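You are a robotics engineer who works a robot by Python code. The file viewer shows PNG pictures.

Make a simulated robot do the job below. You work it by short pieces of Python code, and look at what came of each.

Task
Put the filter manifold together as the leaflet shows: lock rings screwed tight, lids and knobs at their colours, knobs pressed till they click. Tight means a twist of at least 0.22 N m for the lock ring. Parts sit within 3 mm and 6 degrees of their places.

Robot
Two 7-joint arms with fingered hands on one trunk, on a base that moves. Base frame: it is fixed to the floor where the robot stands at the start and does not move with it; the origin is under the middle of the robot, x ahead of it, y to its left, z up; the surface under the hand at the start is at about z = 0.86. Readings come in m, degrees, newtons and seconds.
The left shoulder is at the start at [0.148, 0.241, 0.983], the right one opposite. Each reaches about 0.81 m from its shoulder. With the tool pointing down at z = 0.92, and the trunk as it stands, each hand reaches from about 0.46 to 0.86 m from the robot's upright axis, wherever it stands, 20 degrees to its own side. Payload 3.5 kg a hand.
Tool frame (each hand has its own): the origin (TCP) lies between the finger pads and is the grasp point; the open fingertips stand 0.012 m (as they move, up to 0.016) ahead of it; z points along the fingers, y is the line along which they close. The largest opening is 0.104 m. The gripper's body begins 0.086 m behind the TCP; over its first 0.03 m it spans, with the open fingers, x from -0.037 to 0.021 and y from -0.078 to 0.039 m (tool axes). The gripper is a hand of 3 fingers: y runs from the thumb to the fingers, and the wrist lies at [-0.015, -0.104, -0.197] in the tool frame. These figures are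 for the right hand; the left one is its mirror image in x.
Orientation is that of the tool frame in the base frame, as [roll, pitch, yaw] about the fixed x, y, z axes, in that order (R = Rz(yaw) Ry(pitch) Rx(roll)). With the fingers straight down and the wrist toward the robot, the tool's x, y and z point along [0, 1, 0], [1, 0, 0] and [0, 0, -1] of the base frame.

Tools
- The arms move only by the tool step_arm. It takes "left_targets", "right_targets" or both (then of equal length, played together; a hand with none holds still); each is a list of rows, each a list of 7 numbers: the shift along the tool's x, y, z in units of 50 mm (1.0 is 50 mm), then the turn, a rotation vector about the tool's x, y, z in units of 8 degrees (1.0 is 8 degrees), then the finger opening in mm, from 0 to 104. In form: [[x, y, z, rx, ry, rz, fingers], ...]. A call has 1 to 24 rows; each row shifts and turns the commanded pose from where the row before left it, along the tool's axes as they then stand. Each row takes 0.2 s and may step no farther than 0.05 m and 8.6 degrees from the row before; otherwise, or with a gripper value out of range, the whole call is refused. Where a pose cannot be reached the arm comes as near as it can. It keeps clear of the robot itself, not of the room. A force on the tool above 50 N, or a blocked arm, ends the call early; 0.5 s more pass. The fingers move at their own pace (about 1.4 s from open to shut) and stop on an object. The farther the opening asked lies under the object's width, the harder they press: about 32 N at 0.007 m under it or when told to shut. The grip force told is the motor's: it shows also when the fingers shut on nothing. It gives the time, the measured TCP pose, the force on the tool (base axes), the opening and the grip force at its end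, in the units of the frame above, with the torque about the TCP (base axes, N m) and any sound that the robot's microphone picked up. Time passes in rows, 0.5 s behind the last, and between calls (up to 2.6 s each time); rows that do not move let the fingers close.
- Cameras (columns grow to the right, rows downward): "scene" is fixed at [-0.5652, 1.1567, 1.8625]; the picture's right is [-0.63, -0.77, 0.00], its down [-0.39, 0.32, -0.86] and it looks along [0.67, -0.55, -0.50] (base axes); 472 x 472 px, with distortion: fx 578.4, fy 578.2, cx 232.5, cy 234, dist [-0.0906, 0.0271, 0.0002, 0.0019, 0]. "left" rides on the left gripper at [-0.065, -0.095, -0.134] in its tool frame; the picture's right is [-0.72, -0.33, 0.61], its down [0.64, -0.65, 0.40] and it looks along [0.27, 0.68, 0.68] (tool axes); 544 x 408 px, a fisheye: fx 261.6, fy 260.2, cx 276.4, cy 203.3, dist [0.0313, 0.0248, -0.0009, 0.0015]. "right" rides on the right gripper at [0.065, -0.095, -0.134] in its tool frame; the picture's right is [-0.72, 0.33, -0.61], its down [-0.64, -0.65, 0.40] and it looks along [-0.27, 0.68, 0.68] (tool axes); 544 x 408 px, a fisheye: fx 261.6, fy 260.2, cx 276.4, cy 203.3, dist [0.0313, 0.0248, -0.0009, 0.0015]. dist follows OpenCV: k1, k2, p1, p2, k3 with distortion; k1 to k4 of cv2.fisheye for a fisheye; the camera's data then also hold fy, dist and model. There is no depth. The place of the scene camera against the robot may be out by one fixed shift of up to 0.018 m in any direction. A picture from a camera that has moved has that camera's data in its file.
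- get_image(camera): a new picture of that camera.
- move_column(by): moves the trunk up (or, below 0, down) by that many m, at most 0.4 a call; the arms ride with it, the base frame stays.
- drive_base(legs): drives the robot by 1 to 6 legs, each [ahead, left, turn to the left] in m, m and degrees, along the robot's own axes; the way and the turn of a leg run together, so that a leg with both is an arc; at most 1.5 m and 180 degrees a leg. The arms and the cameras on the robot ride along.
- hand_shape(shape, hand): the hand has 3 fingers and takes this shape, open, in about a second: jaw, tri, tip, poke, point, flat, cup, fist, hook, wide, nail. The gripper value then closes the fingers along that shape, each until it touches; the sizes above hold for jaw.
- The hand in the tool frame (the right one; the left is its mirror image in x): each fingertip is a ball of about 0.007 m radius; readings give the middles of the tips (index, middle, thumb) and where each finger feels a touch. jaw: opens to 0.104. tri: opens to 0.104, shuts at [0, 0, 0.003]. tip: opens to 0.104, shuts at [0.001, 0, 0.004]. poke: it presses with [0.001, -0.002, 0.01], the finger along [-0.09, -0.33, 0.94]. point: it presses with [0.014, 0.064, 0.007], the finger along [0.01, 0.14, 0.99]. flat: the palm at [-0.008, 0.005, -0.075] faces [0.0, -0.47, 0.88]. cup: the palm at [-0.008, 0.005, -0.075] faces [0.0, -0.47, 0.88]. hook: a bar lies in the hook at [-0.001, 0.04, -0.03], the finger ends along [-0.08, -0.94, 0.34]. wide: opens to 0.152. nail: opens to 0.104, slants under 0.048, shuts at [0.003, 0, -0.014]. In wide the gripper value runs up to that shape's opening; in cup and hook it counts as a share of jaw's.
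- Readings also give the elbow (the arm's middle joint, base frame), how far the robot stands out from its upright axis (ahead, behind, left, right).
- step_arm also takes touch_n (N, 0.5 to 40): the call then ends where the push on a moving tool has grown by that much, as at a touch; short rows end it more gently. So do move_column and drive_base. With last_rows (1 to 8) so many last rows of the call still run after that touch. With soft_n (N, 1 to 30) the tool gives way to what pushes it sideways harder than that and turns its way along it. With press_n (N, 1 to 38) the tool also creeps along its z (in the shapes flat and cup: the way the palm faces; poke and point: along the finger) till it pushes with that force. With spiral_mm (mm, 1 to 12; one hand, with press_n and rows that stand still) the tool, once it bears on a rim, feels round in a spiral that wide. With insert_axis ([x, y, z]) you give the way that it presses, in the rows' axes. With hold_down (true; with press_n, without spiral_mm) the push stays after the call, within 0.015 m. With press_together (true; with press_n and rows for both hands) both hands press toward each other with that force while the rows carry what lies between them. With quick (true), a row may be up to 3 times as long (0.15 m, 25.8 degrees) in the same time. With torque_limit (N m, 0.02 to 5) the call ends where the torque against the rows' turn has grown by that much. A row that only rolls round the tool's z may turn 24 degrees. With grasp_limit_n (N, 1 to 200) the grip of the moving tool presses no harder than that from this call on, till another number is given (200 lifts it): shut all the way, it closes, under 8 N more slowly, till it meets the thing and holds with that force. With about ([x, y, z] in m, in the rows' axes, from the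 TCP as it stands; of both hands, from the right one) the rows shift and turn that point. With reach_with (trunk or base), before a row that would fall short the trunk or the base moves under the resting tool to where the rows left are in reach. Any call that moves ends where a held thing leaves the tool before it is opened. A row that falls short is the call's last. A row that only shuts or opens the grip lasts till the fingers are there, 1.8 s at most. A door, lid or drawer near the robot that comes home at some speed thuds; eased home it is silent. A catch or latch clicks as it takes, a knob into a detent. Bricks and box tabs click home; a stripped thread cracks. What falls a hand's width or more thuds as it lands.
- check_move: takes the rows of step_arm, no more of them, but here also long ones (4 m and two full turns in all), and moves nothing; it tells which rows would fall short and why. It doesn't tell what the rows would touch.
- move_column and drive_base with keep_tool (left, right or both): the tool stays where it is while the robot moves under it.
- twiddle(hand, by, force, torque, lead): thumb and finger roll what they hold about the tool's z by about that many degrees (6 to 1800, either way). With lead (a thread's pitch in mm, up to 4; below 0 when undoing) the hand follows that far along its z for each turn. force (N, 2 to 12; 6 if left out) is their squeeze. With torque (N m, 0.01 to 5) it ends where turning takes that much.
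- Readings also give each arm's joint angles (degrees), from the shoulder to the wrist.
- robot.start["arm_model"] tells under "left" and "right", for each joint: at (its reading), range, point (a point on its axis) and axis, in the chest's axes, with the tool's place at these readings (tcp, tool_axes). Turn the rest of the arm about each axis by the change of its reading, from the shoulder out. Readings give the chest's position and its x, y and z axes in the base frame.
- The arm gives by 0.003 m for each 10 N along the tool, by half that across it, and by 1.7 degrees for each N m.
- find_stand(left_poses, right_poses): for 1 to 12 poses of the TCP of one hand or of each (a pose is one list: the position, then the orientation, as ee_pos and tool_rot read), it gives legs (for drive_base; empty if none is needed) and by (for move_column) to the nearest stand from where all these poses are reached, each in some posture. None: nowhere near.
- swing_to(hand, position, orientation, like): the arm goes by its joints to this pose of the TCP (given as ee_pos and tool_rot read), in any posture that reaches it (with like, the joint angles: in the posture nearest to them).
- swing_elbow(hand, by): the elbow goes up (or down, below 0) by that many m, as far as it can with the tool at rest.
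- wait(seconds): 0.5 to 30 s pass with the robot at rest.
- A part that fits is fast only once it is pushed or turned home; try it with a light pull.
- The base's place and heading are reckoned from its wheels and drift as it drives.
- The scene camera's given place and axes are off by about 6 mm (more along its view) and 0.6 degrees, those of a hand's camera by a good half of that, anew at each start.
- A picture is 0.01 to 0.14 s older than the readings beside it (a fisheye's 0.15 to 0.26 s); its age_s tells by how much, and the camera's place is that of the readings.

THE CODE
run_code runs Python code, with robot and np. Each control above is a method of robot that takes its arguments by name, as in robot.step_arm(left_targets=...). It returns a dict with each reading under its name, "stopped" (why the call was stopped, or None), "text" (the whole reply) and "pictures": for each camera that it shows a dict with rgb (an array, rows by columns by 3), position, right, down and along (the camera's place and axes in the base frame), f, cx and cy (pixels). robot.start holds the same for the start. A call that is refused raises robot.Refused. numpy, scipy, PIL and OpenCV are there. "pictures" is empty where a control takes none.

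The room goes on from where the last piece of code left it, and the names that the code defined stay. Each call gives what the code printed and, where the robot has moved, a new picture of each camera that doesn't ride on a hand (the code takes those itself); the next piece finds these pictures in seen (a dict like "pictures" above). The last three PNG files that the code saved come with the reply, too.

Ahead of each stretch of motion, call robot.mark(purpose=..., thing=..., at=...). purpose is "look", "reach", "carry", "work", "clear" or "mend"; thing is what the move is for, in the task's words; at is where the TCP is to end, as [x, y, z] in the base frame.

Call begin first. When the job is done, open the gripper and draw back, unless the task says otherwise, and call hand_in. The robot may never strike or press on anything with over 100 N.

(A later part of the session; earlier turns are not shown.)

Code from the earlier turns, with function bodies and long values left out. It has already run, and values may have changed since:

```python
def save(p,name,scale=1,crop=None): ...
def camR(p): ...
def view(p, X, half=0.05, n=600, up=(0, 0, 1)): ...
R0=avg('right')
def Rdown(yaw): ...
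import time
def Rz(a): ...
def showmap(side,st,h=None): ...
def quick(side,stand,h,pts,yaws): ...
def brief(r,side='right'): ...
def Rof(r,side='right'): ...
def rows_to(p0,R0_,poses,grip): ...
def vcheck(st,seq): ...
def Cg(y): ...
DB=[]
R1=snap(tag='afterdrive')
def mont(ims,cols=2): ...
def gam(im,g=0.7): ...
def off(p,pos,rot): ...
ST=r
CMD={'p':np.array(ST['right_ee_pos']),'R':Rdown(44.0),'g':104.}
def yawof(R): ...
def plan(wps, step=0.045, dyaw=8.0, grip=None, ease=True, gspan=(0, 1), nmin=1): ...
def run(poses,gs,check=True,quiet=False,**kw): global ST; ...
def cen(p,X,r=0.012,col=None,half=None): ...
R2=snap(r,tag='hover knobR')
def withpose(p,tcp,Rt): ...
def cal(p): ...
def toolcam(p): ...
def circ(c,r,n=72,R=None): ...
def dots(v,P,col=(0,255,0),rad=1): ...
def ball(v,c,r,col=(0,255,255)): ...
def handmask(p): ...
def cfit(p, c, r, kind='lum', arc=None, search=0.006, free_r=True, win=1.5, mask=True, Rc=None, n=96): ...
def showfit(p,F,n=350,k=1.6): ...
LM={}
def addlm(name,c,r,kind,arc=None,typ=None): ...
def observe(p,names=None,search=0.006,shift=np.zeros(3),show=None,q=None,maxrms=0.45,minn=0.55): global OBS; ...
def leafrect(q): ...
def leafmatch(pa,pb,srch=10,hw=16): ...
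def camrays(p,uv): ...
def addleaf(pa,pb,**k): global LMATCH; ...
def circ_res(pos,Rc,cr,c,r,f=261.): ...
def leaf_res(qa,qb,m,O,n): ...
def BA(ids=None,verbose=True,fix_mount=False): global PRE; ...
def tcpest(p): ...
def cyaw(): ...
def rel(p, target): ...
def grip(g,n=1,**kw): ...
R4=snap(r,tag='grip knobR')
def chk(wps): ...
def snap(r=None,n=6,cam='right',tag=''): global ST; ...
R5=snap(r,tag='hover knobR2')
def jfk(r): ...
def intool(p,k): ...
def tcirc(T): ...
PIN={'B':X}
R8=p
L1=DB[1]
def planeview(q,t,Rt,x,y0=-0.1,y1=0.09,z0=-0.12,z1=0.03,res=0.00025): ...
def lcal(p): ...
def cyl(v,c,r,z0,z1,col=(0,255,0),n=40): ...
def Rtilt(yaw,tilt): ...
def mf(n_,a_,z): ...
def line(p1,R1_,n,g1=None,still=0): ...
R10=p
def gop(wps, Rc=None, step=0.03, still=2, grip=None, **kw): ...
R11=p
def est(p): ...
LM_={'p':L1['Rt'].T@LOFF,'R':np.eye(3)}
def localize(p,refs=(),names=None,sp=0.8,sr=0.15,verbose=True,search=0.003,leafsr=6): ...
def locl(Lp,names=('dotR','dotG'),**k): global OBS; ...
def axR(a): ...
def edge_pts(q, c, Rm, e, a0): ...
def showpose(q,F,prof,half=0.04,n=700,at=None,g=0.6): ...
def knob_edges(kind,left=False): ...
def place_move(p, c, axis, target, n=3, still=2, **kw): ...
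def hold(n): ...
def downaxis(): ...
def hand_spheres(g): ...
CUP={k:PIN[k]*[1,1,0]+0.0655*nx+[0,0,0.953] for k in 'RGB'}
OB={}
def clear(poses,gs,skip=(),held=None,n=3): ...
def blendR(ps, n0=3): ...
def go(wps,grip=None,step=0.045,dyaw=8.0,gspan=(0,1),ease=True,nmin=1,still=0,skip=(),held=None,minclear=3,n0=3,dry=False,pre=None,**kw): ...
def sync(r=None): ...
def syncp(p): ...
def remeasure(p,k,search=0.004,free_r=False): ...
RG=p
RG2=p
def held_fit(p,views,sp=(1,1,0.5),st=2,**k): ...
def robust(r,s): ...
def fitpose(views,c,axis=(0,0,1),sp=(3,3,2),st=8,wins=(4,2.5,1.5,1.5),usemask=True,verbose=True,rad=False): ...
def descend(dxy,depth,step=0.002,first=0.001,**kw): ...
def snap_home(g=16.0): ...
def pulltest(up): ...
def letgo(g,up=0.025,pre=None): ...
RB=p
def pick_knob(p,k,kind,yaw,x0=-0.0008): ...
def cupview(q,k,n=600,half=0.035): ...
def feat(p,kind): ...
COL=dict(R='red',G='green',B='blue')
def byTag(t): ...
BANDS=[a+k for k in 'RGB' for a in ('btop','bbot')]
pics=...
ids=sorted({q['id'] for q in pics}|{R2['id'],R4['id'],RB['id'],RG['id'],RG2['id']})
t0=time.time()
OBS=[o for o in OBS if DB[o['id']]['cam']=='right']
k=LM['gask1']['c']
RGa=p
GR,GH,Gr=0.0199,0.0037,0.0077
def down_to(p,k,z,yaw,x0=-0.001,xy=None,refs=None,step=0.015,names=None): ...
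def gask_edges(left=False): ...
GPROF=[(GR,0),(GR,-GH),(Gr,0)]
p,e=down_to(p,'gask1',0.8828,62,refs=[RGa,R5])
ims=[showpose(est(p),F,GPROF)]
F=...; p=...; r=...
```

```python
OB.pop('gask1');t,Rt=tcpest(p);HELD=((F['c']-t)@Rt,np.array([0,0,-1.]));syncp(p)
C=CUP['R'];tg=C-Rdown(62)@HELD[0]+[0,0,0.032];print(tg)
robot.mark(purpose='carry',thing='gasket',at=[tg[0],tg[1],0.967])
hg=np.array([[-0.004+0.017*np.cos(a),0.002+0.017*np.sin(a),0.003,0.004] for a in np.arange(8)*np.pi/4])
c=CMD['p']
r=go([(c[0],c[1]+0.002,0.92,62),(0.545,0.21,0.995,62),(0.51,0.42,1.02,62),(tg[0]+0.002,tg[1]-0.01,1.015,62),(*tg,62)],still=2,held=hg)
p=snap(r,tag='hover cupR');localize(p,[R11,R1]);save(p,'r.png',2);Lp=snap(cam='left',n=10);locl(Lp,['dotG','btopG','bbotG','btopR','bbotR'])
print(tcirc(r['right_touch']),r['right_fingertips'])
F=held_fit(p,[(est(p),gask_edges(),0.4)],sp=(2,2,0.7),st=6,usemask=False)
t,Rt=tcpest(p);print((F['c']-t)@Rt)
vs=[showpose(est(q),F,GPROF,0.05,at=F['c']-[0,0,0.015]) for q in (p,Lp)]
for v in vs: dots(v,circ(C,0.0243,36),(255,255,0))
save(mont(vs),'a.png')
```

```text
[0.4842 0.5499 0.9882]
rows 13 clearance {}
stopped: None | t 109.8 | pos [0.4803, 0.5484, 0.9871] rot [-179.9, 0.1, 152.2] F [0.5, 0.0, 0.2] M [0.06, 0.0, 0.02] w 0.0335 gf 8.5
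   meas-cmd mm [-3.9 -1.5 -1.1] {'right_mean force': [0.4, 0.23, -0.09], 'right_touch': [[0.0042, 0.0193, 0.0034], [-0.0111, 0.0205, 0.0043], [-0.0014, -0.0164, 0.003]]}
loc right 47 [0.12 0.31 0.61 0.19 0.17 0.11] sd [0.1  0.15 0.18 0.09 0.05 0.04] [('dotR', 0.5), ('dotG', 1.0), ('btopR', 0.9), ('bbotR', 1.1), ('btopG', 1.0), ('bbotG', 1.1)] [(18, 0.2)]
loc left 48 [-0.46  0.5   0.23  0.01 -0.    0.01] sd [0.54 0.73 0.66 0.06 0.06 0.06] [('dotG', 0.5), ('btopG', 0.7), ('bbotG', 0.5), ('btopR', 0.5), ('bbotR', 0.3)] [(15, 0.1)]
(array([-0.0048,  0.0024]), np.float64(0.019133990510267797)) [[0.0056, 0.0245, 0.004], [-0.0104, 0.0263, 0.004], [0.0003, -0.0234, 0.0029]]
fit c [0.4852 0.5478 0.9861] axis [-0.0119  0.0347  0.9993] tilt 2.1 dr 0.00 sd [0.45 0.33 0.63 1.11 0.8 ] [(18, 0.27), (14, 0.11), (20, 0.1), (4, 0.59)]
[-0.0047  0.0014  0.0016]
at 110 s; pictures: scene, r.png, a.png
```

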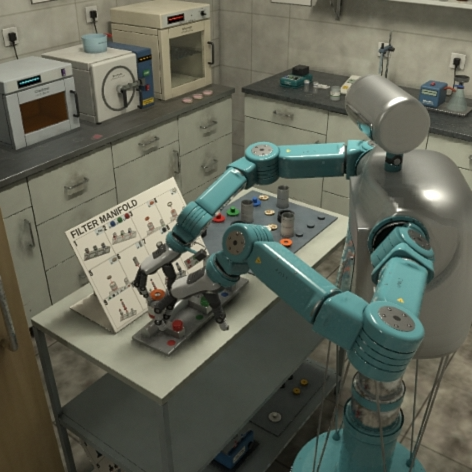

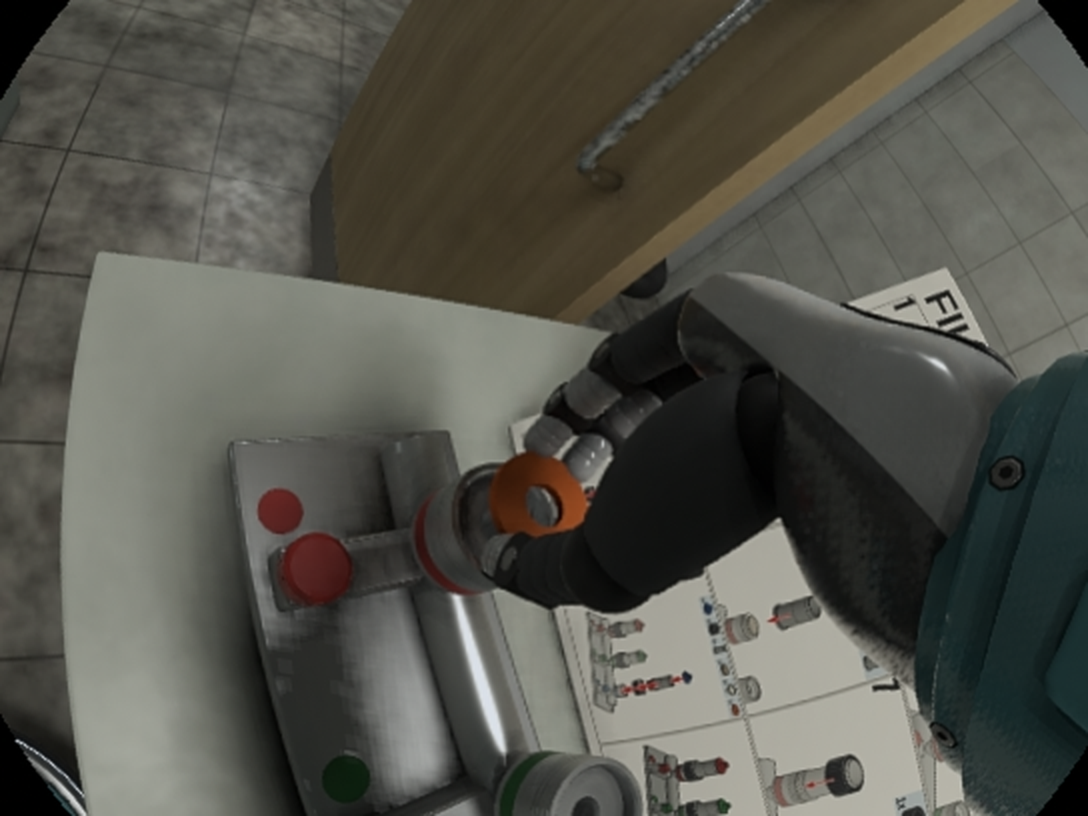

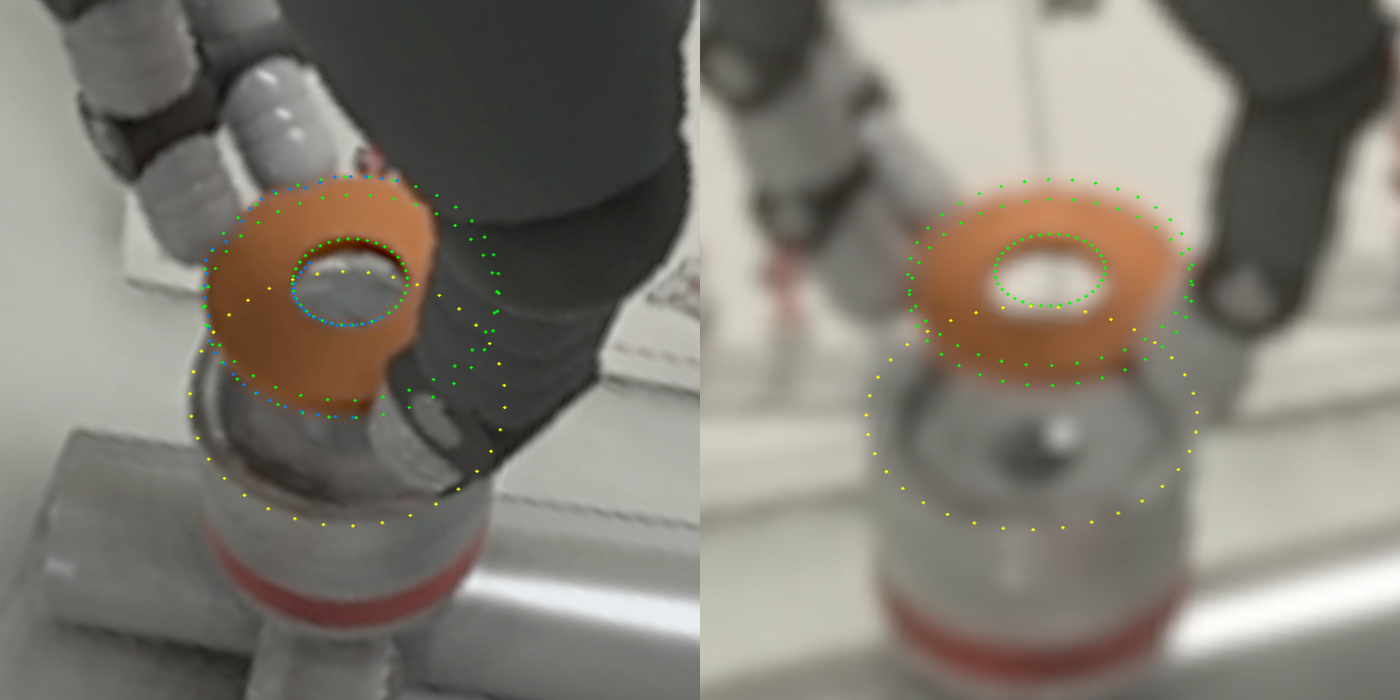

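```python
RCR=p
F=held_fit(p,[(est(p),gask_edges(),0.4),(est(Lp),gask_edges(True)+[('c',Gr,-GH/2,0,180,'-orange')],0.8)],sp=(2,2,0.7),st=4,usemask=False)
t,Rt=tcpest(p);print((F['c']-t)@Rt,(F['c']-C)*1000);HELD=((F['c']-t)@Rt,np.array([0,0,-1.]))
r=place_move(p,F['c'],Rt@HELD[1],C+[0,0,0.0135])
p=snap(r,tag='above cupR');localize(p,[RCR,R11,R1]);Lp=snap(cam='left',n=10);locl(Lp,['dotG','btopG','bbotG','btopR','bbotR'])
F=held_fit(p,[(est(p),gask_edges(),0.4),(est(Lp),gask_edges(True)+[('c',Gr,-GH/2,0,180,'-orange')],0.8)],sp=(1,1,0.5),st=3,usemask=False,wins=(2,1.5))
print('err',(F['c']-C)*1000)
vs=[showpose(est(q),F,GPROF,0.04,at=F['c']-[0,0,0.008]) for q in (p,Lp)]
for v in vs: dots(v,circ(C,0.0243,36),(255,255,0))
save(mont(vs),'a.png')
```

```text
fit c [0.4855 0.548  0.9856] axis [-0.0071  0.0242  0.9997] tilt 1.4 dr 0.00 sd [0.31 0.21 0.41 1.   0.74] [(18, 0.27), (14, 0.08), (20, 0.11), (4, 0.56), (30, 0.61), (19, 0.29), (60, 0.2)]
[-0.0049  0.0018  0.0021] [-3.7825 -2.3884 30.556 ]
stopped: None | t 111.3 | pos [0.4843, 0.5514, 0.971] rot [-180.0, 0.2, 152.2] F [-0.3, -0.5, -0.2] M [0.0, -0.01, 0.02] w 0.0333 gf 4.7
   meas-cmd mm [-3.7 -0.9 -0.1] {'right_mean force': [0.06, 0.14, -0.01], 'right_touch': [[0.0035, 0.0188, 0.0039], [-0.0101, 0.0195, 0.0037], [-0.0011, -0.0169, 0.0032]]}
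loc right 49 [0.41 0.86 0.27 0.08 0.28 0.1 ] sd [0.08 0.1  0.19 0.05 0.06 0.03] [('dotR', 0.6), ('dotG', 1.0), ('btopR', 1.0), ('bbotR', 0.8)] [(19, 0.1), (17, 0.1)]
loc left 50 [-0.14  0.31  0.04 -0.    0.    0.03] sd [0.56 0.73 0.67 0.06 0.07 0.07] [('dotG', 0.5), ('btopG', 0.6), ('bbotG', 0.6), ('btopR', 0.4), ('bbotR', 0.3)] [(9, 0.2)]
fit c [0.4908 0.5517 0.9692] axis [0.016  0.0126 0.9998] tilt 1.2 dr -0.00 sd [0.27 0.2  0.36 0.98 0.67] [(14, 0.14), (14, 0.1), (20, 0.09), (13, 0.33), (28, 0.57), (18, 0.42), (60, 0.55)]
err [ 1.4667  1.2251 14.2078]
at 111 s; pictures: scene, a.png
```

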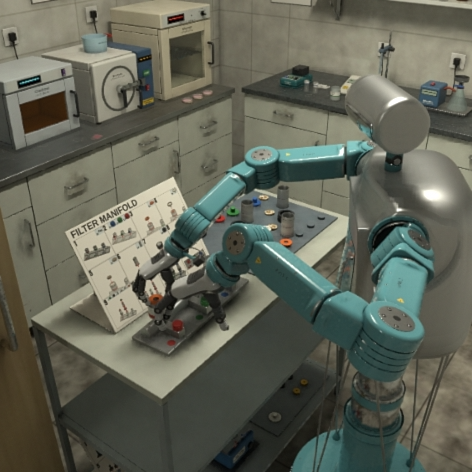

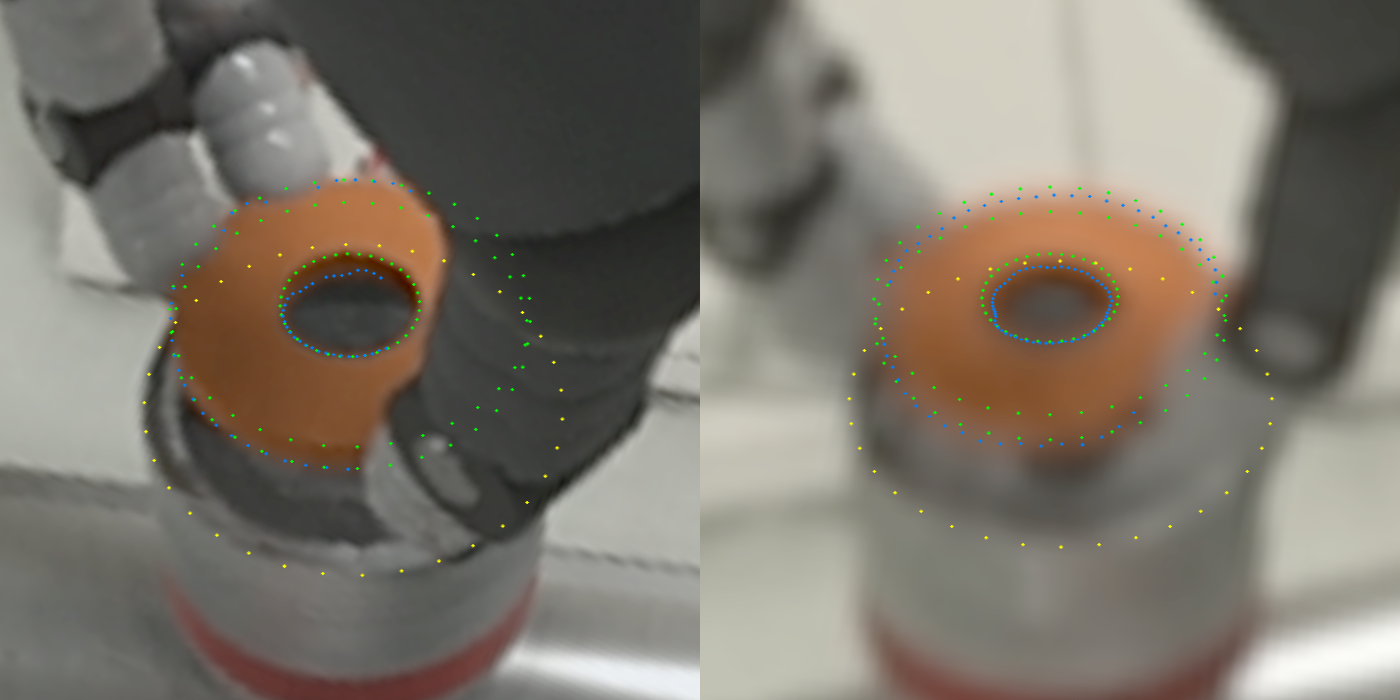

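```python
e=F['c']-C
r=descend(-e[:2]*0.9,0.006,step=0.0015,touch_n=2.0)
p=snap(r,tag='at cupR');localize(p,[RCR,R11,R1]);Lp=snap(cam='left',n=10);locl(Lp,['dotG','btopG','bbotG','btopR','bbotR'])
def gfit(p,Lp=None,**k):
    V=[(est(p),gask_edges(),0.4)]
    if Lp is not None: V.append((est(Lp),gask_edges(True)+[('c',Gr,-GH/2,0,180,'-orange')],1.0))
    return held_fit(p,V,usemask=False,**k)
F=gfit(p,Lp,sp=(1,1,0.5),st=3,wins=(2,1.5));print('err',(F['c']-C)*1000,tcpest(p)[0])
vs=[showpose(est(q),F,GPROF,0.04,at=F['c']-[0,0,0.008]) for q in (p,Lp)]
for v in vs: dots(v,circ(C,0.0243,36),(255,255,0))
save(mont(vs),'a.png')
```

```text
stopped: None | t 112.8 | pos [0.4835, 0.5529, 0.9662] rot [-180.0, 0.1, 152.2] F [0.2, 0.4, 0.9] M [-0.01, -0.03, 0.02] w 0.0328 gf 3.1
   meas-cmd mm [-3.1  1.7  1.1] {'right_touch': [[0.0037, 0.0188, 0.0038], [-0.0082, 0.0215, 0.0065], [-0.0008, -0.0186, 0.0037]]}
sunk 4.8
loc right 51 [ 0.6  -0.51 -0.57  0.05  0.19  0.08] sd [0.08 0.1  0.18 0.06 0.05 0.03] [('dotR', 0.6), ('dotG', 0.7), ('btopR', 0.9), ('bbotR', 0.6)] [(18, 0.1), (16, 0.1)]
loc left 52 [-0.23  0.23  0.26  0.02  0.03  0.03] sd [0.57 0.73 0.68 0.06 0.07 0.07] [('dotG', 0.4), ('btopG', 0.6), ('bbotG', 0.4), ('btopR', 0.5), ('bbotR', 0.4)] [(11, 0.2)]
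fit c [0.4901 0.5516 0.9636] axis [0.0078 0.022  0.9997] tilt 1.3 dr -0.00 sd [0.29 0.21 0.38 1.06 0.84] [(16, 0.29), (14, 0.14), (20, 0.09), (5, 0.56), (30, 0.52), (18, 0.21), (60, 0.43)]
err [0.7826 1.2129 8.5803] [0.4841 0.5524 0.9656]
at 113 s; pictures: scene, a.png
```

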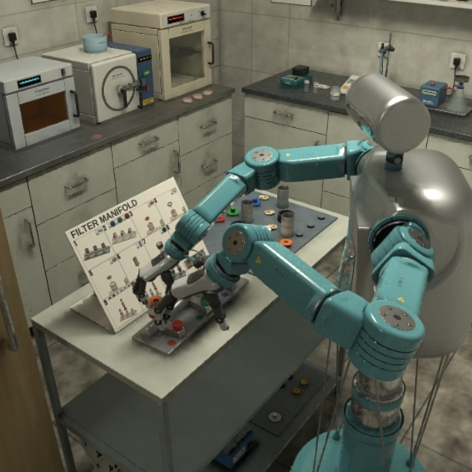

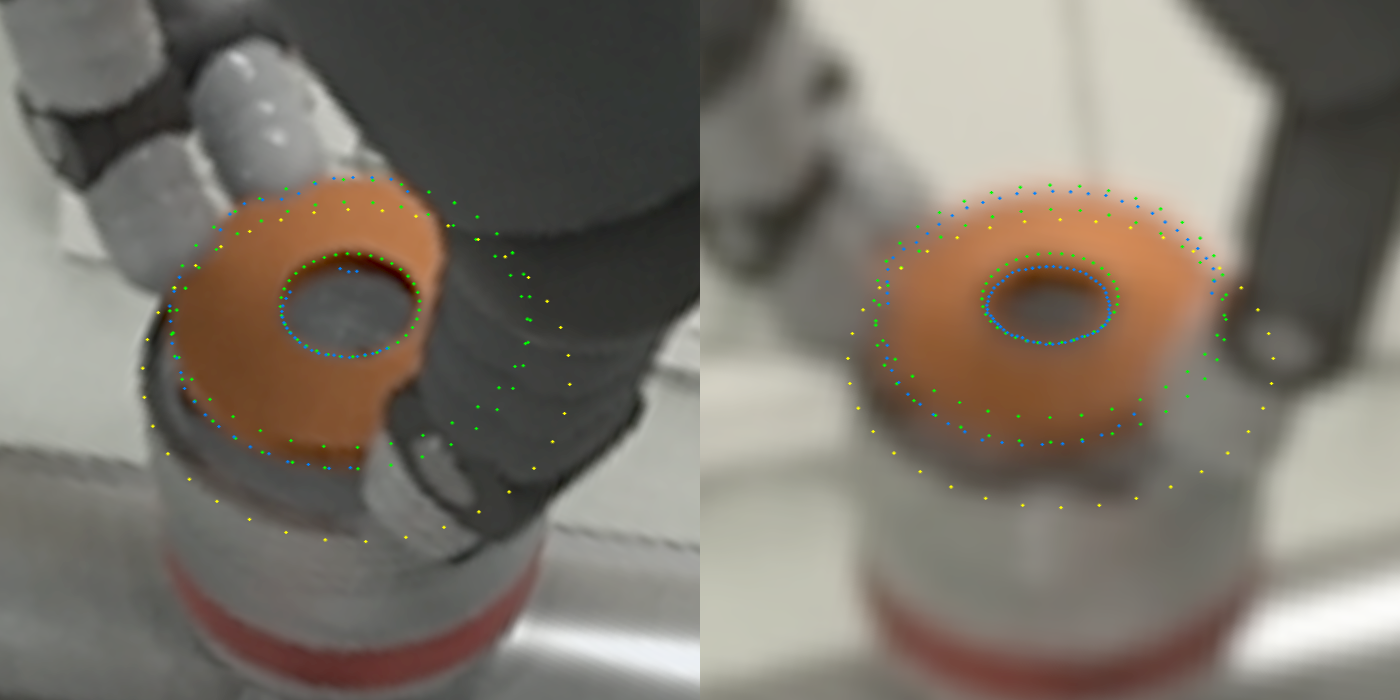

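```python
r=run(hold(3)[0],[44.,44.,44.],check=False)
p=snap(r,tag='released gaskR');localize(p,[RCR,R11,R1]);Lp=snap(cam='left',n=10);locl(Lp,['dotG','btopG','bbotG','btopR','bbotR'])
vs=[]
for q in (p,Lp):
    v=view(est(q),C,0.04,700);v['rgb']=gam(v,0.6);dots(v,circ(C,0.0243,36),(255,255,0));dots(v,circ(C-[0,0,0.0033],GR,36));dots(v,circ(C-[0,0,0.0033],Gr,24));vs.append(v)
save(mont(vs),'a.png')
```

```text
stopped: None | t 114.4 | pos [0.4834, 0.5529, 0.966] rot [-180.0, 0.1, 152.2] F [0.6, -0.6, 1.1] M [0.02, -0.01, -0.01] w 0.0427 gf 0.0
   meas-cmd mm [-3.2  1.7  0.9] {'right_mean force': [0.04, 0.21, 0.03]}
loc right 53 [ 0.74 -0.65 -0.54  0.09  0.22  0.12] sd [0.07 0.1  0.17 0.06 0.05 0.03] [('dotR', 0.6), ('dotG', 0.8), ('btopR', 0.9), ('bbotR', 0.6)] [(17, 0.1), (16, 0.1)]
loc left 54 [-0.17  0.17  0.44  0.01  0.04  0.05] sd [0.58 0.73 0.71 0.06 0.07 0.07] [('dotG', 0.3), ('btopG', 0.6), ('bbotG', 0.4), ('btopR', 0.4), ('bbotR', 0.3)] [(10, 0.2)]
at 114 s; pictures: scene, a.png
```

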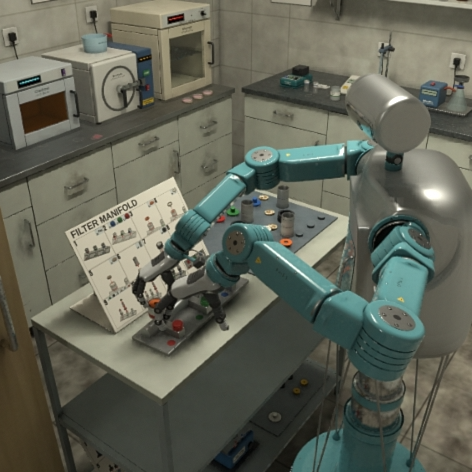

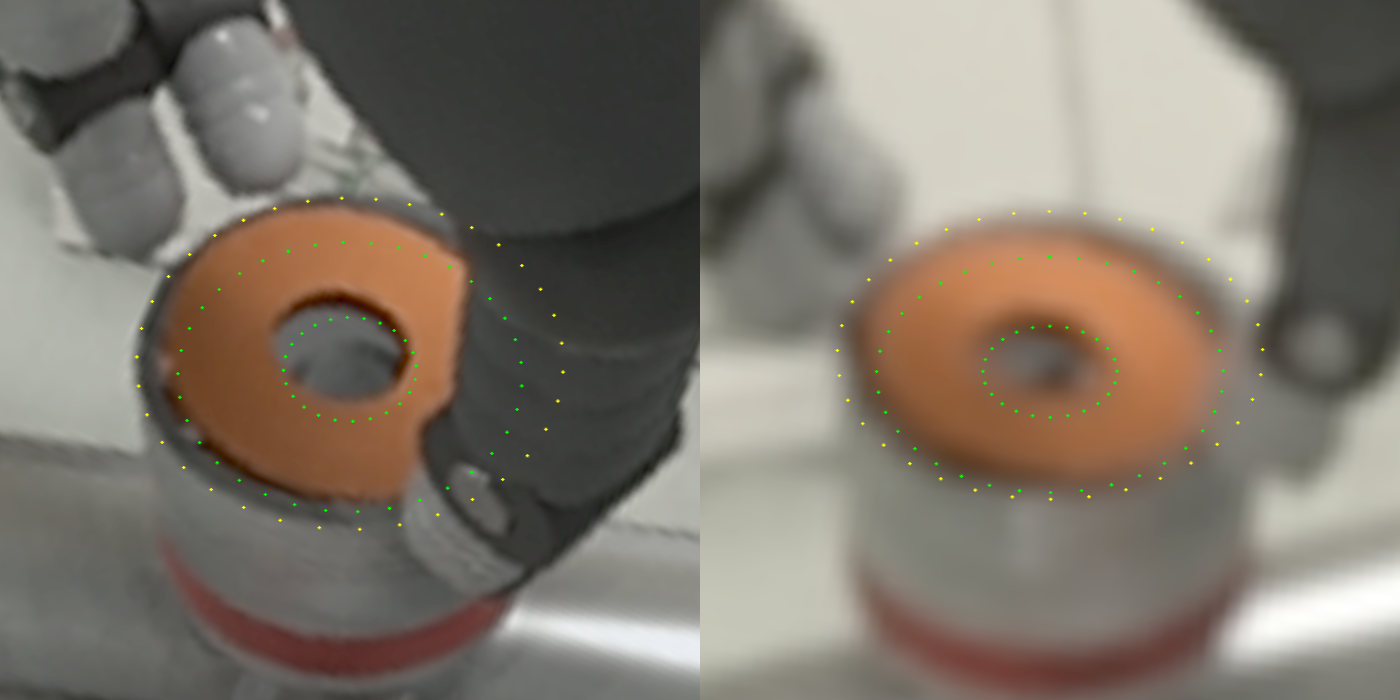

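```python
def gask_in(p,Lp=None,c=None,axis=(0,0,1),st=8):
    V=[(est(p),[('c',GR,0,205,70,'orange'),('c',Gr,0,0,80,'-orange'),('c',Gr,0,180,70,'dark')],0.4)]
    if Lp is not None: V.append((est(Lp),[('c',GR,0,180,100,'orange'),('c',Gr,0,0,80,'-orange')],1.0))
    return fitpose(V,c,axis,sp=(1.5,1.5,2.5),st=st,usemask=False,wins=(5,4,2.5,1.5,1.5))
F=gask_in(p,Lp,C+[0,0.001,0.0]);print((F['c']-C)*1000)
vs=[showpose(est(q),F,[(GR,0),(Gr,0)],0.04,at=C) for q in (p,Lp)]
save(mont(vs),'a.png')
```

```text
fit c [0.489  0.5512 0.9556] axis [ 0.0062 -0.1832  0.983 ] tilt 10.6 dr 0.00 sd [0.5  0.29 0.69 0.97 0.75] [(22, 0.09), (26, 0.1), (23, 0.18), (33, 0.3), (26, 0.1)]
[-0.2777  0.7995  0.6484]
at 114 s; pictures: a.png
```

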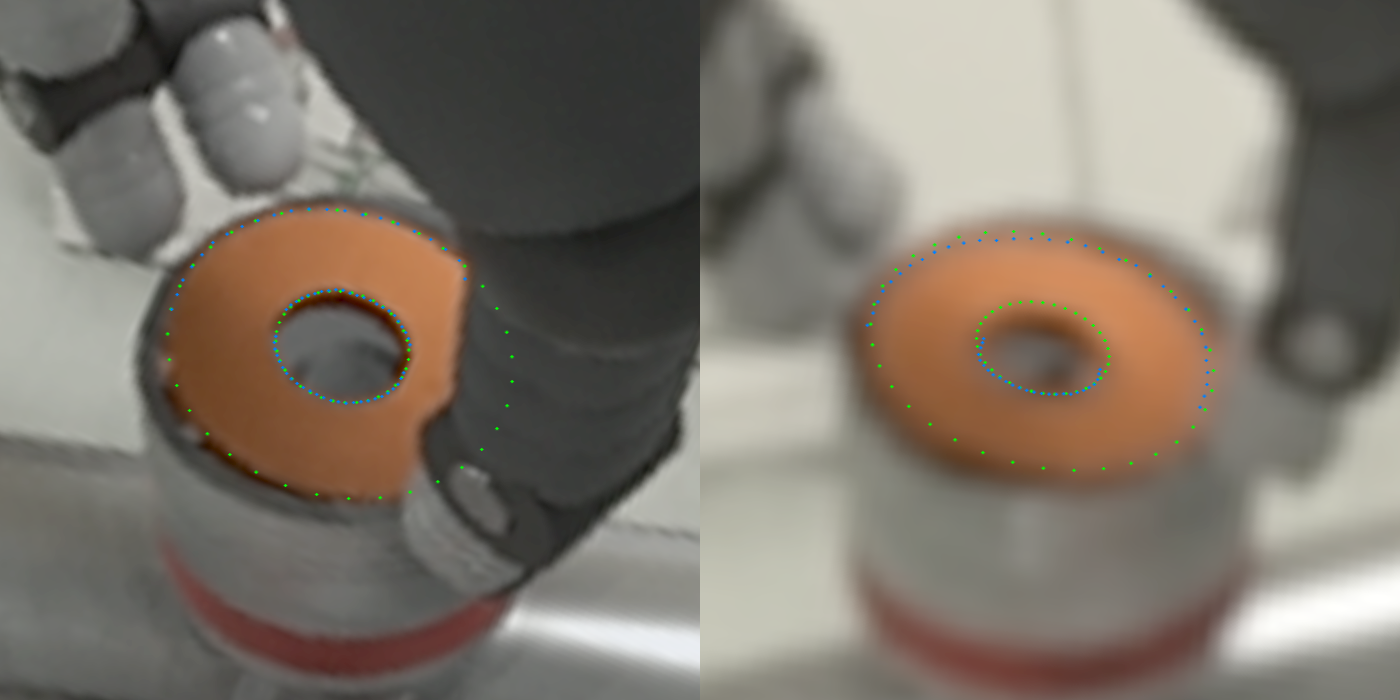

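```python
syncp(p);c=CMD['p'].copy();Rc=Rdown(62);tg=C-Rc@np.array([-0.002,-0.001,0])
robot.mark(purpose='mend',thing='gasket',at=[tg[0],tg[1],0.964])
ps=[(c+[0,0,0.007],Rc),(c+[0,0,0.011],Rc),(np.r_[tg[:2],0.977],Rc),(np.r_[tg[:2],0.976],Rc),(np.r_[tg[:2],0.974],Rc)]
r=run(ps,[44.,34.,20.,9.,9.],check=False)
r=descend([0,0],0.014,step=0.002,touch_n=3.5)
p=snap(r,tag='pressed gaskR');localize(p,[RCR,R11,R1]);Lp=snap(cam='left',n=10);locl(Lp,['dotG','btopG','bbotG','btopR','bbotR']);print(tcpest(p)[0],r['right_fingertips'])
vs=[]
for q in (p,Lp):
    v=view(est(q),C,0.04,700);v['rgb']=gam(v,0.6);dots(v,circ(C,0.0243,36),(255,255,0));dots(v,circ(C-[0,0,0.0033],GR,36));dots(v,circ(C-[0,0,0.0033],Gr,24));vs.append(v)
save(mont(vs),'a.png')
```

```text
stopped: None | t 116.9 | pos [0.4894, 0.5507, 0.9745] rot [-179.9, 0.0, 151.6] F [0.2, 0.3, -0.2] M [0.02, 0.01, 0.01] w 0.0073 gf 0.1
   meas-cmd mm [ 1.4 -1.6  0.5] {}
stopped: stopped in row 8 (right hand): the force on the tool changed by as much as was asked; the commanded pose now lies on the row's line, as far along as the tool got | t 119.1 | pos [0.4885, 0.5521, 0.9633] rot [-179.9, 0.1, 151.6] F [-0.3, -1.1, 0.4] M [0.02, -0.04, -0.02] w 0.0095 gf 0.0
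   meas-cmd mm [ 0.5 -0.2  3.3] {'right_touch': [None, [-0.0147, 0.0147, 0.0091], None], 'stopped in row 8 (right hand)': "the force on the tool changed by as much as was asked; the commanded pose now lies on the row's line, as far along as the tool got"}
sunk 11.2
loc right 55 [0.05 0.66 0.25 0.13 0.06 0.21] sd [0.07 0.08 0.16 0.05 0.05 0.03] [('dotR', 0.6), ('dotG', 0.6), ('btopR', 1.0), ('bbotR', 0.7)] [(18, 0.2), (18, 0.1)]
loc left 56 [-0.11  0.28  0.07 -0.    0.01  0.04] sd [0.56 0.73 0.67 0.06 0.06 0.07] [('dotG', 0.4), ('btopG', 0.6), ('bbotG', 0.6), ('btopR', 0.5), ('bbotR', 0.3)] [(13, 0.2)]
[0.4886 0.5528 0.9635] [[0.0065, 0.0113, 0.0041], [-0.0112, 0.0109, 0.0037], [0.0008, -0.012, 0.0026]]
at 119 s; pictures: scene, a.png
```

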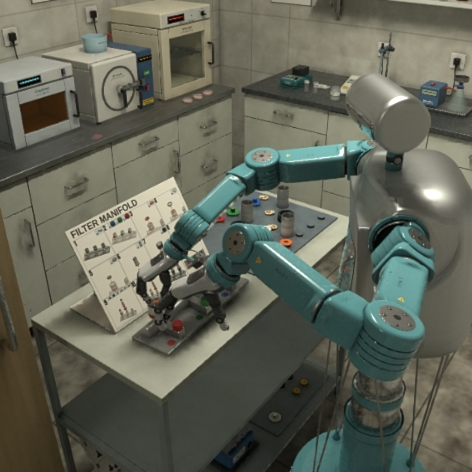

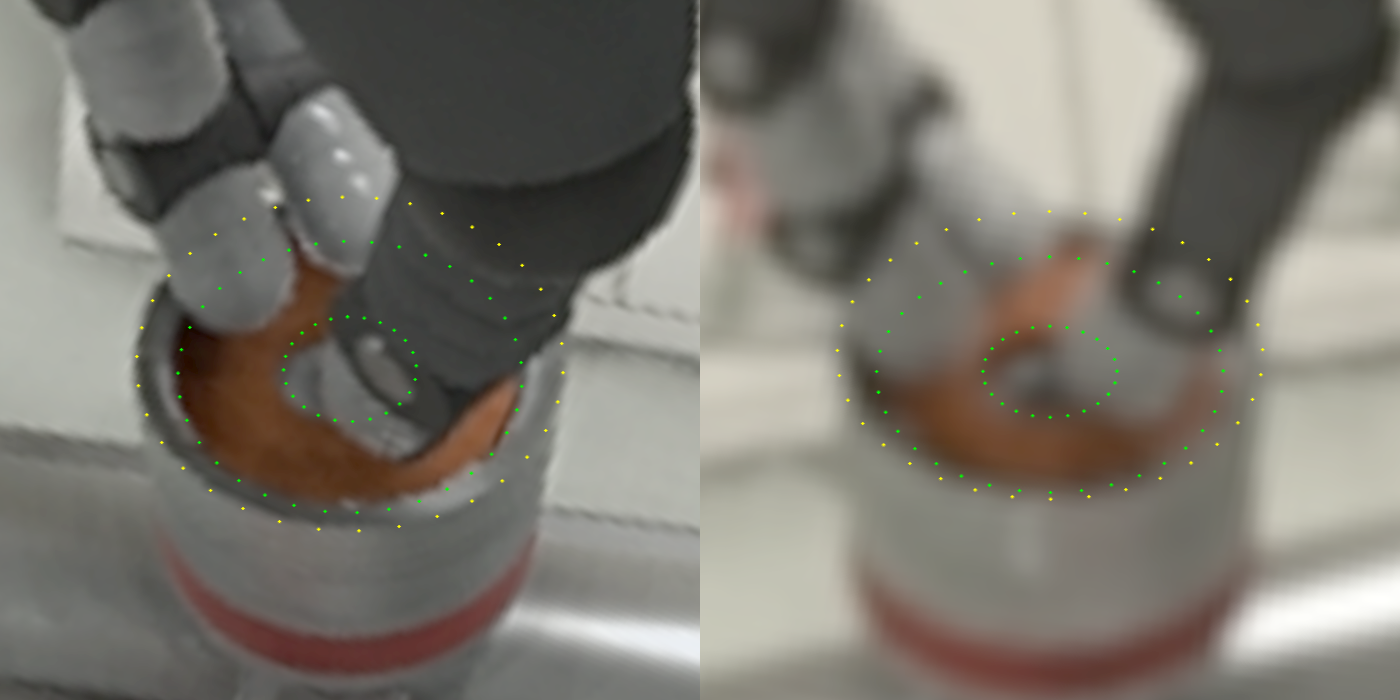

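```python
syncp(p);c=CMD['p'].copy();k=LM['sup1']['c']
robot.mark(purpose='reach',thing='white support',at=[k[0],k[1],0.9015])
r=go([(c[0],c[1]-0.002,0.995,62),(0.53,0.40,1.005,62),(0.605,0.21,0.995,62),(k[0]-0.002,k[1]+0.004,0.965,62),(k[0],k[1],0.937,62)],grip=62,still=2,gspan=(0.15,0.8),skip=['cupR'])
p=snap(r,tag='hover sup1');localize(p,[R5,R2,RGa]);save(p,'r.png',2);print(intool(p,'sup1'));F=remeasure(p,'sup1')
Lp=snap(cam='left',n=16);locl(Lp,['dotG','dotR','btopG','bbotG','btopR','bbotR'])
v=view(est(Lp),C,0.04,700);v['rgb']=gam(v,0.6);dots(v,circ(C,0.0243,36),(255,255,0));dots(v,circ(C-[0,0,0.0033],GR,36));dots(v,circ(C-[0,0,0.0033],Gr,24))
save(mont([v,gam(view(est(p),LM['sup2']['c']-[0,0,0.01],0.04,700))]),'a.png')
```

```text
rows 12 clearance {}
stopped: None | t 122.2 | pos [0.6329, 0.1525, 0.9365] rot [-179.8, 0.0, 151.6] F [-0.6, -1.0, -0.4] M [-0.02, 0.04, -0.01] w 0.0601 gf 0.0
   meas-cmd mm [-2.1 -4.  -0.5] {'right_mean force': [0.04, 0.28, -0.34]}
loc right 57 [-0.96  0.47 -0.93  0.11 -0.07  0.16] sd [0.04 0.04 0.06 0.01 0.02 0.01] [('gask2', 0.2), ('sup1', 0.4), ('sup2', 1.0), ('ring2', 0.5), ('btopG', 0.7), ('bbotG', 0.8), ('btopB', 0.4), ('bbotB', 0.7)] [(59, 0.2), (30, 0.2), (51, 0.1)]
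[-0.0011  0.0046  0.0362]
sup1 shift mm [0.1 0.1 0. ] rms 0.13 n 0.74 r 24.29
loc left 58 [-0.07  0.47  0.39 -0.02  0.05  0.04] sd [0.47 0.69 0.63 0.05 0.06 0.06] [('dotG', 0.3), ('dotR', 0.3), ('btopG', 0.6), ('bbotG', 0.5), ('btopR', 0.5), ('bbotR', 0.3)] [(45, 0.1)]
at 122 s; pictures: scene, r.png, a.png
```

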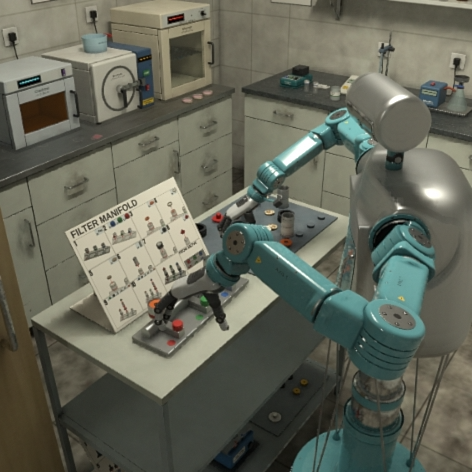

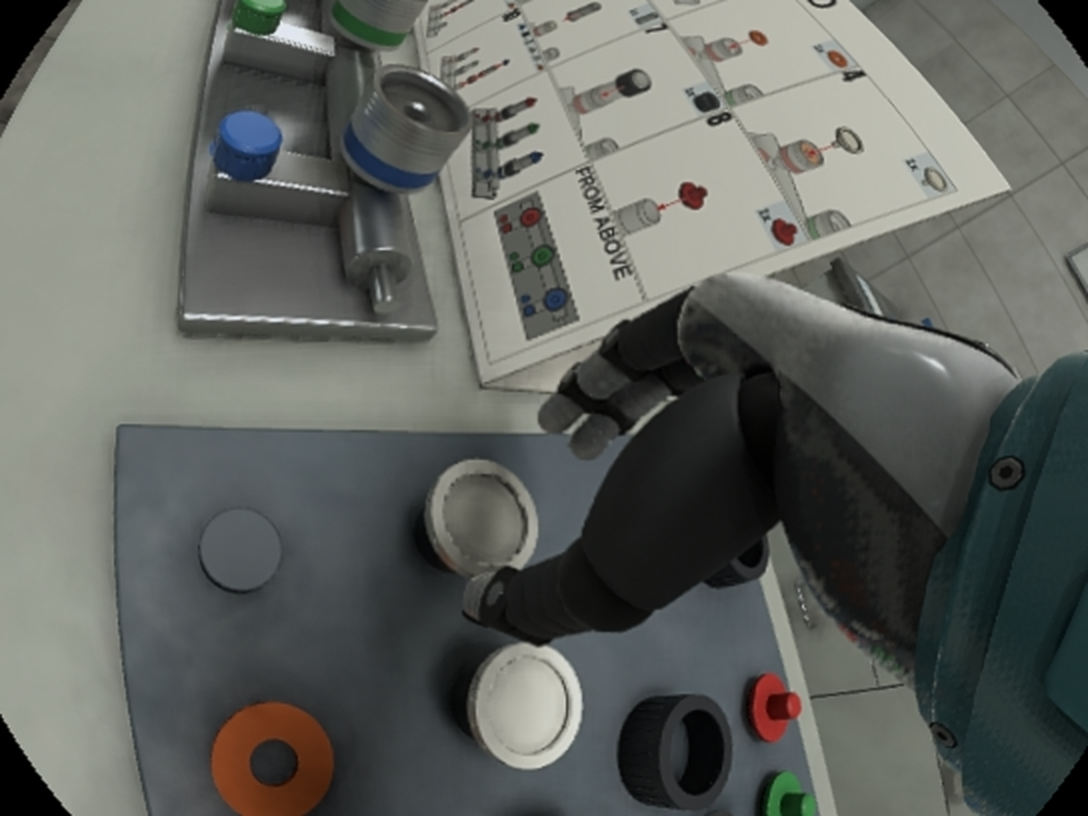

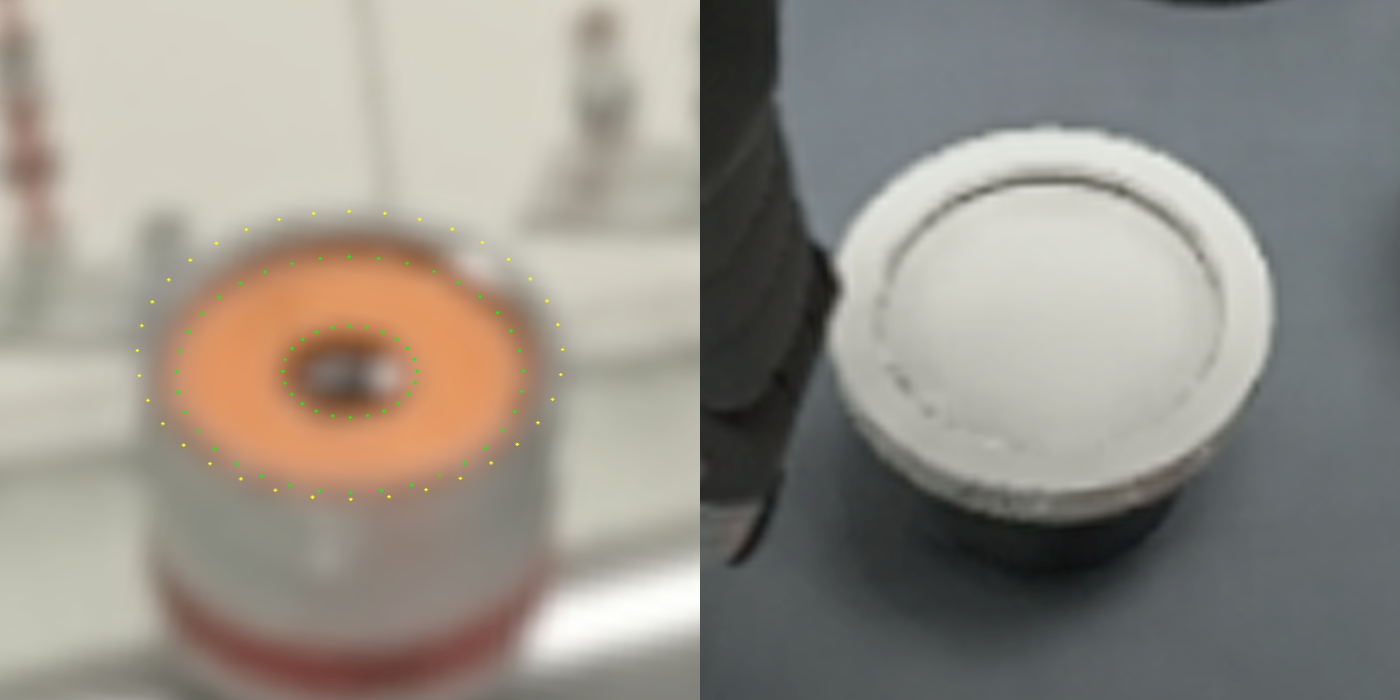

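```python
RSa=p
SR,Sr,SH=0.0242,0.0182,0.005
def down_to(p,k,z,yaw,x0=-0.001,y0=0,xy=None,refs=None,step=0.015,names=None):
    if xy is None:
        F=remeasure(p,k);assert F and F['rms']<0.4;xy=F['c'][:2]
    syncp(p);tg=np.r_[xy,z]-Rdown(yaw)@[x0,y0,0];zm=CMD['p'][2]-0.45*(CMD['p'][2]-z)
    r=go([(tg[0],tg[1],zm,yaw),(*tg,yaw)],step=step,skip=[k],still=2,n0=2)
    p=snap(r,tag='at '+k);localize(p,refs or [],names)
    t,Rt=tcpest(p);print('part in tool (mm)',((np.r_[xy,z]-t)@Rt*1000).round(1));return p,(np.r_[xy,z]-t)@Rt
def sup_edges(left=False):
    if left: return [('c',SR,0,180,95,'any')]
    return [('c',SR,0,225,55,'any'),('c',SR,-SH,-40,45,'any'),('c',Sr,-0.001,205,60,'lum',-1)]
SPROF=[(SR,0),(SR,-SH),(Sr,-0.001)]
p,e=down_to(p,'sup1',0.9005,62,x0=-0.0025,y0=0.0005,refs=[RSa,R5])
F=fitpose([(est(p),sup_edges(),0.4)],LM['sup1']['c'],sp=(1,1,0.3),st=1,usemask=False,wins=(2,1.5));ims=[showpose(est(p),F,SPROF)]
if abs(e[0]+0.0025)<0.002 and abs(e[1])<0.003 and abs(e[2])<0.0015 and np.linalg.norm(F['c']-LM['sup1']['c'])<0.002:
    r=run(hold(5)[0],[54.,49.,45.,40.8,40.8],check=False);print(r['right_fingertips'])
    p=snap(r,tag='grip sup1');LM['sup1']['alive']=False;localize(p,[RSa,R5])
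    F=fitpose([(est(p),sup_edges(),0.4)],LM['sup1']['c'],sp=(2,2,1),st=4,usemask=False,wins=(3,2,1.5));ims.append(showpose(est(p),F,SPROF))
    t,Rt=tcpest(p);print((F['c']-t)@Rt, tcirc(r['right_touch']))
save(mont(ims),'a.png')
```

```text
sup1 shift mm [0.1 0.1 0. ] rms 0.13 n 0.74 r 24.29
rows 4 clearance {}
stopped: None | t 123.4 | pos [0.6349, 0.1596, 0.9043] rot [-179.9, 0.0, 152.2] F [-0.3, -0.5, 0.6] M [0.01, 0.04, -0.02] w 0.0601 gf 0.1
   meas-cmd mm [2.2 2.3 3.8] {'right_mean force': [0.38, 0.07, -0.55]}
loc right 59 [ 0.07 -1.11 -0.12 -0.01 -0.03  0.01] sd [0.07 0.05 0.06 0.02 0.02 0.02] [('sup2', 0.3), ('ring2', 0.5), ('btopB', 0.5), ('bbotB', 0.8)] [(53, 0.1), (54, 0.2)]
part in tool (mm) [-1.  -1.6  3.7]
fit c [0.6346 0.1565 0.8994] axis [-0.0282 -0.013   0.9995] tilt 1.8 dr 0.00 sd [0.21 0.23 0.29 0.82 0.61] [(10, 0.17), (13, 0.25), (18, 0.23)]
at 123 s; pictures: scene, a.png
```

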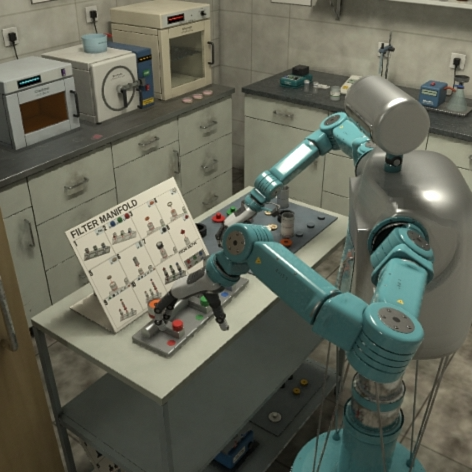

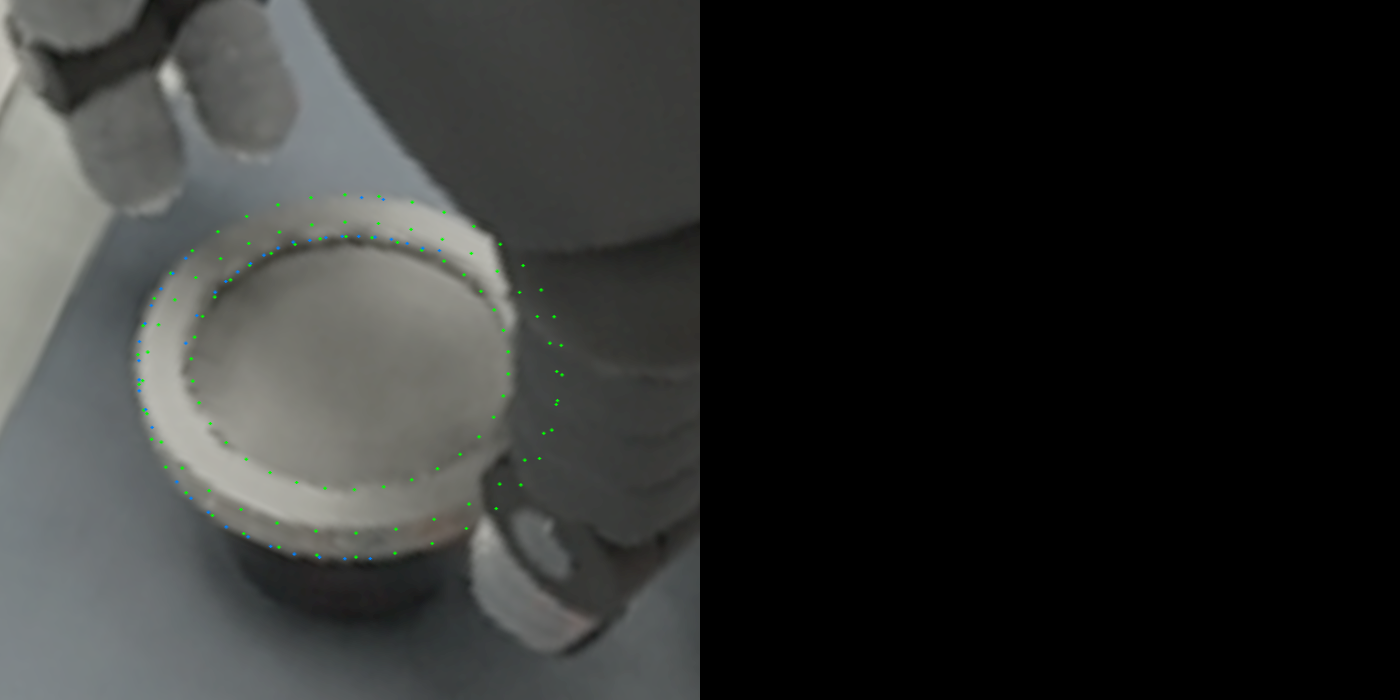

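```python
def nudge(d_tool,g=None,still=2):
    c=CMD['p']+CMD['R']@np.array(d_tool);g=CMD['g'] if g is None else g
    return run([(c,CMD['R'].copy())]*(1+still),[float(g)]*(1+still),check=False)
r=nudge([0.001,-0.002,0.0037],55)
p=snap(r,tag='at sup1 b');localize(p,[RSa,R5]);e=intool(p,'sup1');print(e*1000)
ims=[]
if abs(e[0]+0.0025)<0.002 and abs(e[1])<0.003 and abs(e[2]-0.0012)<0.0017:
    r=run(hold(4)[0],[49.,45.,40.8,40.8],check=False);print(r['right_fingertips'])
    p=snap(r,tag='grip sup1');LM['sup1']['alive']=False;localize(p,[RSa,R5])
    F=fitpose([(est(p),sup_edges(),0.4)],LM['sup1']['c'],sp=(2,2,1),st=4,usemask=False,wins=(3,2,1.5));save(showpose(est(p),F,SPROF),'a.png')
    t,Rt=tcpest(p);print((F['c']-t)@Rt, tcirc(r['right_touch']))
```

```text
stopped: None | t 124.3 | pos [0.6343, 0.1577, 0.9005] rot [-179.9, 0.0, 152.2] F [0.8, 0.3, 0.3] M [0.01, 0.0, -0.02] w 0.0545 gf 0.1
   meas-cmd mm [3.4 1.7 3.7] {'right_mean force': [-0.22, 0.22, -0.07]}
loc right 60 [-1.19 -0.96 -1.23  0.01 -0.04  0.06] sd [0.08 0.06 0.07 0.02 0.02 0.02] [('sup2', 0.3), ('ring2', 0.5), ('btopB', 0.5), ('bbotB', 0.9)] [(53, 0.1), (51, 0.2)]
[-1.8303  0.6452 -0.0757]
stopped: None | t 125.8 | pos [0.633, 0.1573, 0.901] rot [-179.9, 0.0, 152.2] F [-0.4, 1.0, 1.4] M [-0.04, 0.04, 0.01] w 0.0417 gf 4.9
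   meas-cmd mm [2.1 1.3 4.2] {'right_mean force': [-0.49, -0.71, 0.83], 'right_touch': [[0.0054, 0.0245, 0.0041], [-0.0103, 0.0242, 0.0041], [0.0001, -0.0231, 0.0035]]}
[[0.006, 0.0277, 0.0041], [-0.0112, 0.029, 0.0044], [0.0003, -0.0281, 0.0034]]
loc right 61 [ 0.05 -0.52 -0.55 -0.05 -0.03  0.03] sd [0.08 0.05 0.07 0.02 0.02 0.02] [('sup2', 0.3), ('ring2', 0.5), ('btopB', 0.5), ('bbotB', 0.8)] [(53, 0.1), (54, 0.2)]
fit c [0.6349 0.1572 0.8996] axis [-0.0415  0.0009  0.9991] tilt 2.4 dr 0.00 sd [0.55 0.54 0.87 1.28 0.96] [(10, 0.12), (14, 0.26), (15, 0.14)]
[-0.0015  0.0012  0.0009] (array([-0.002 ,  0.0012]), np.float64(0.024420970041136383))
at 126 s; pictures: scene, a.png
```

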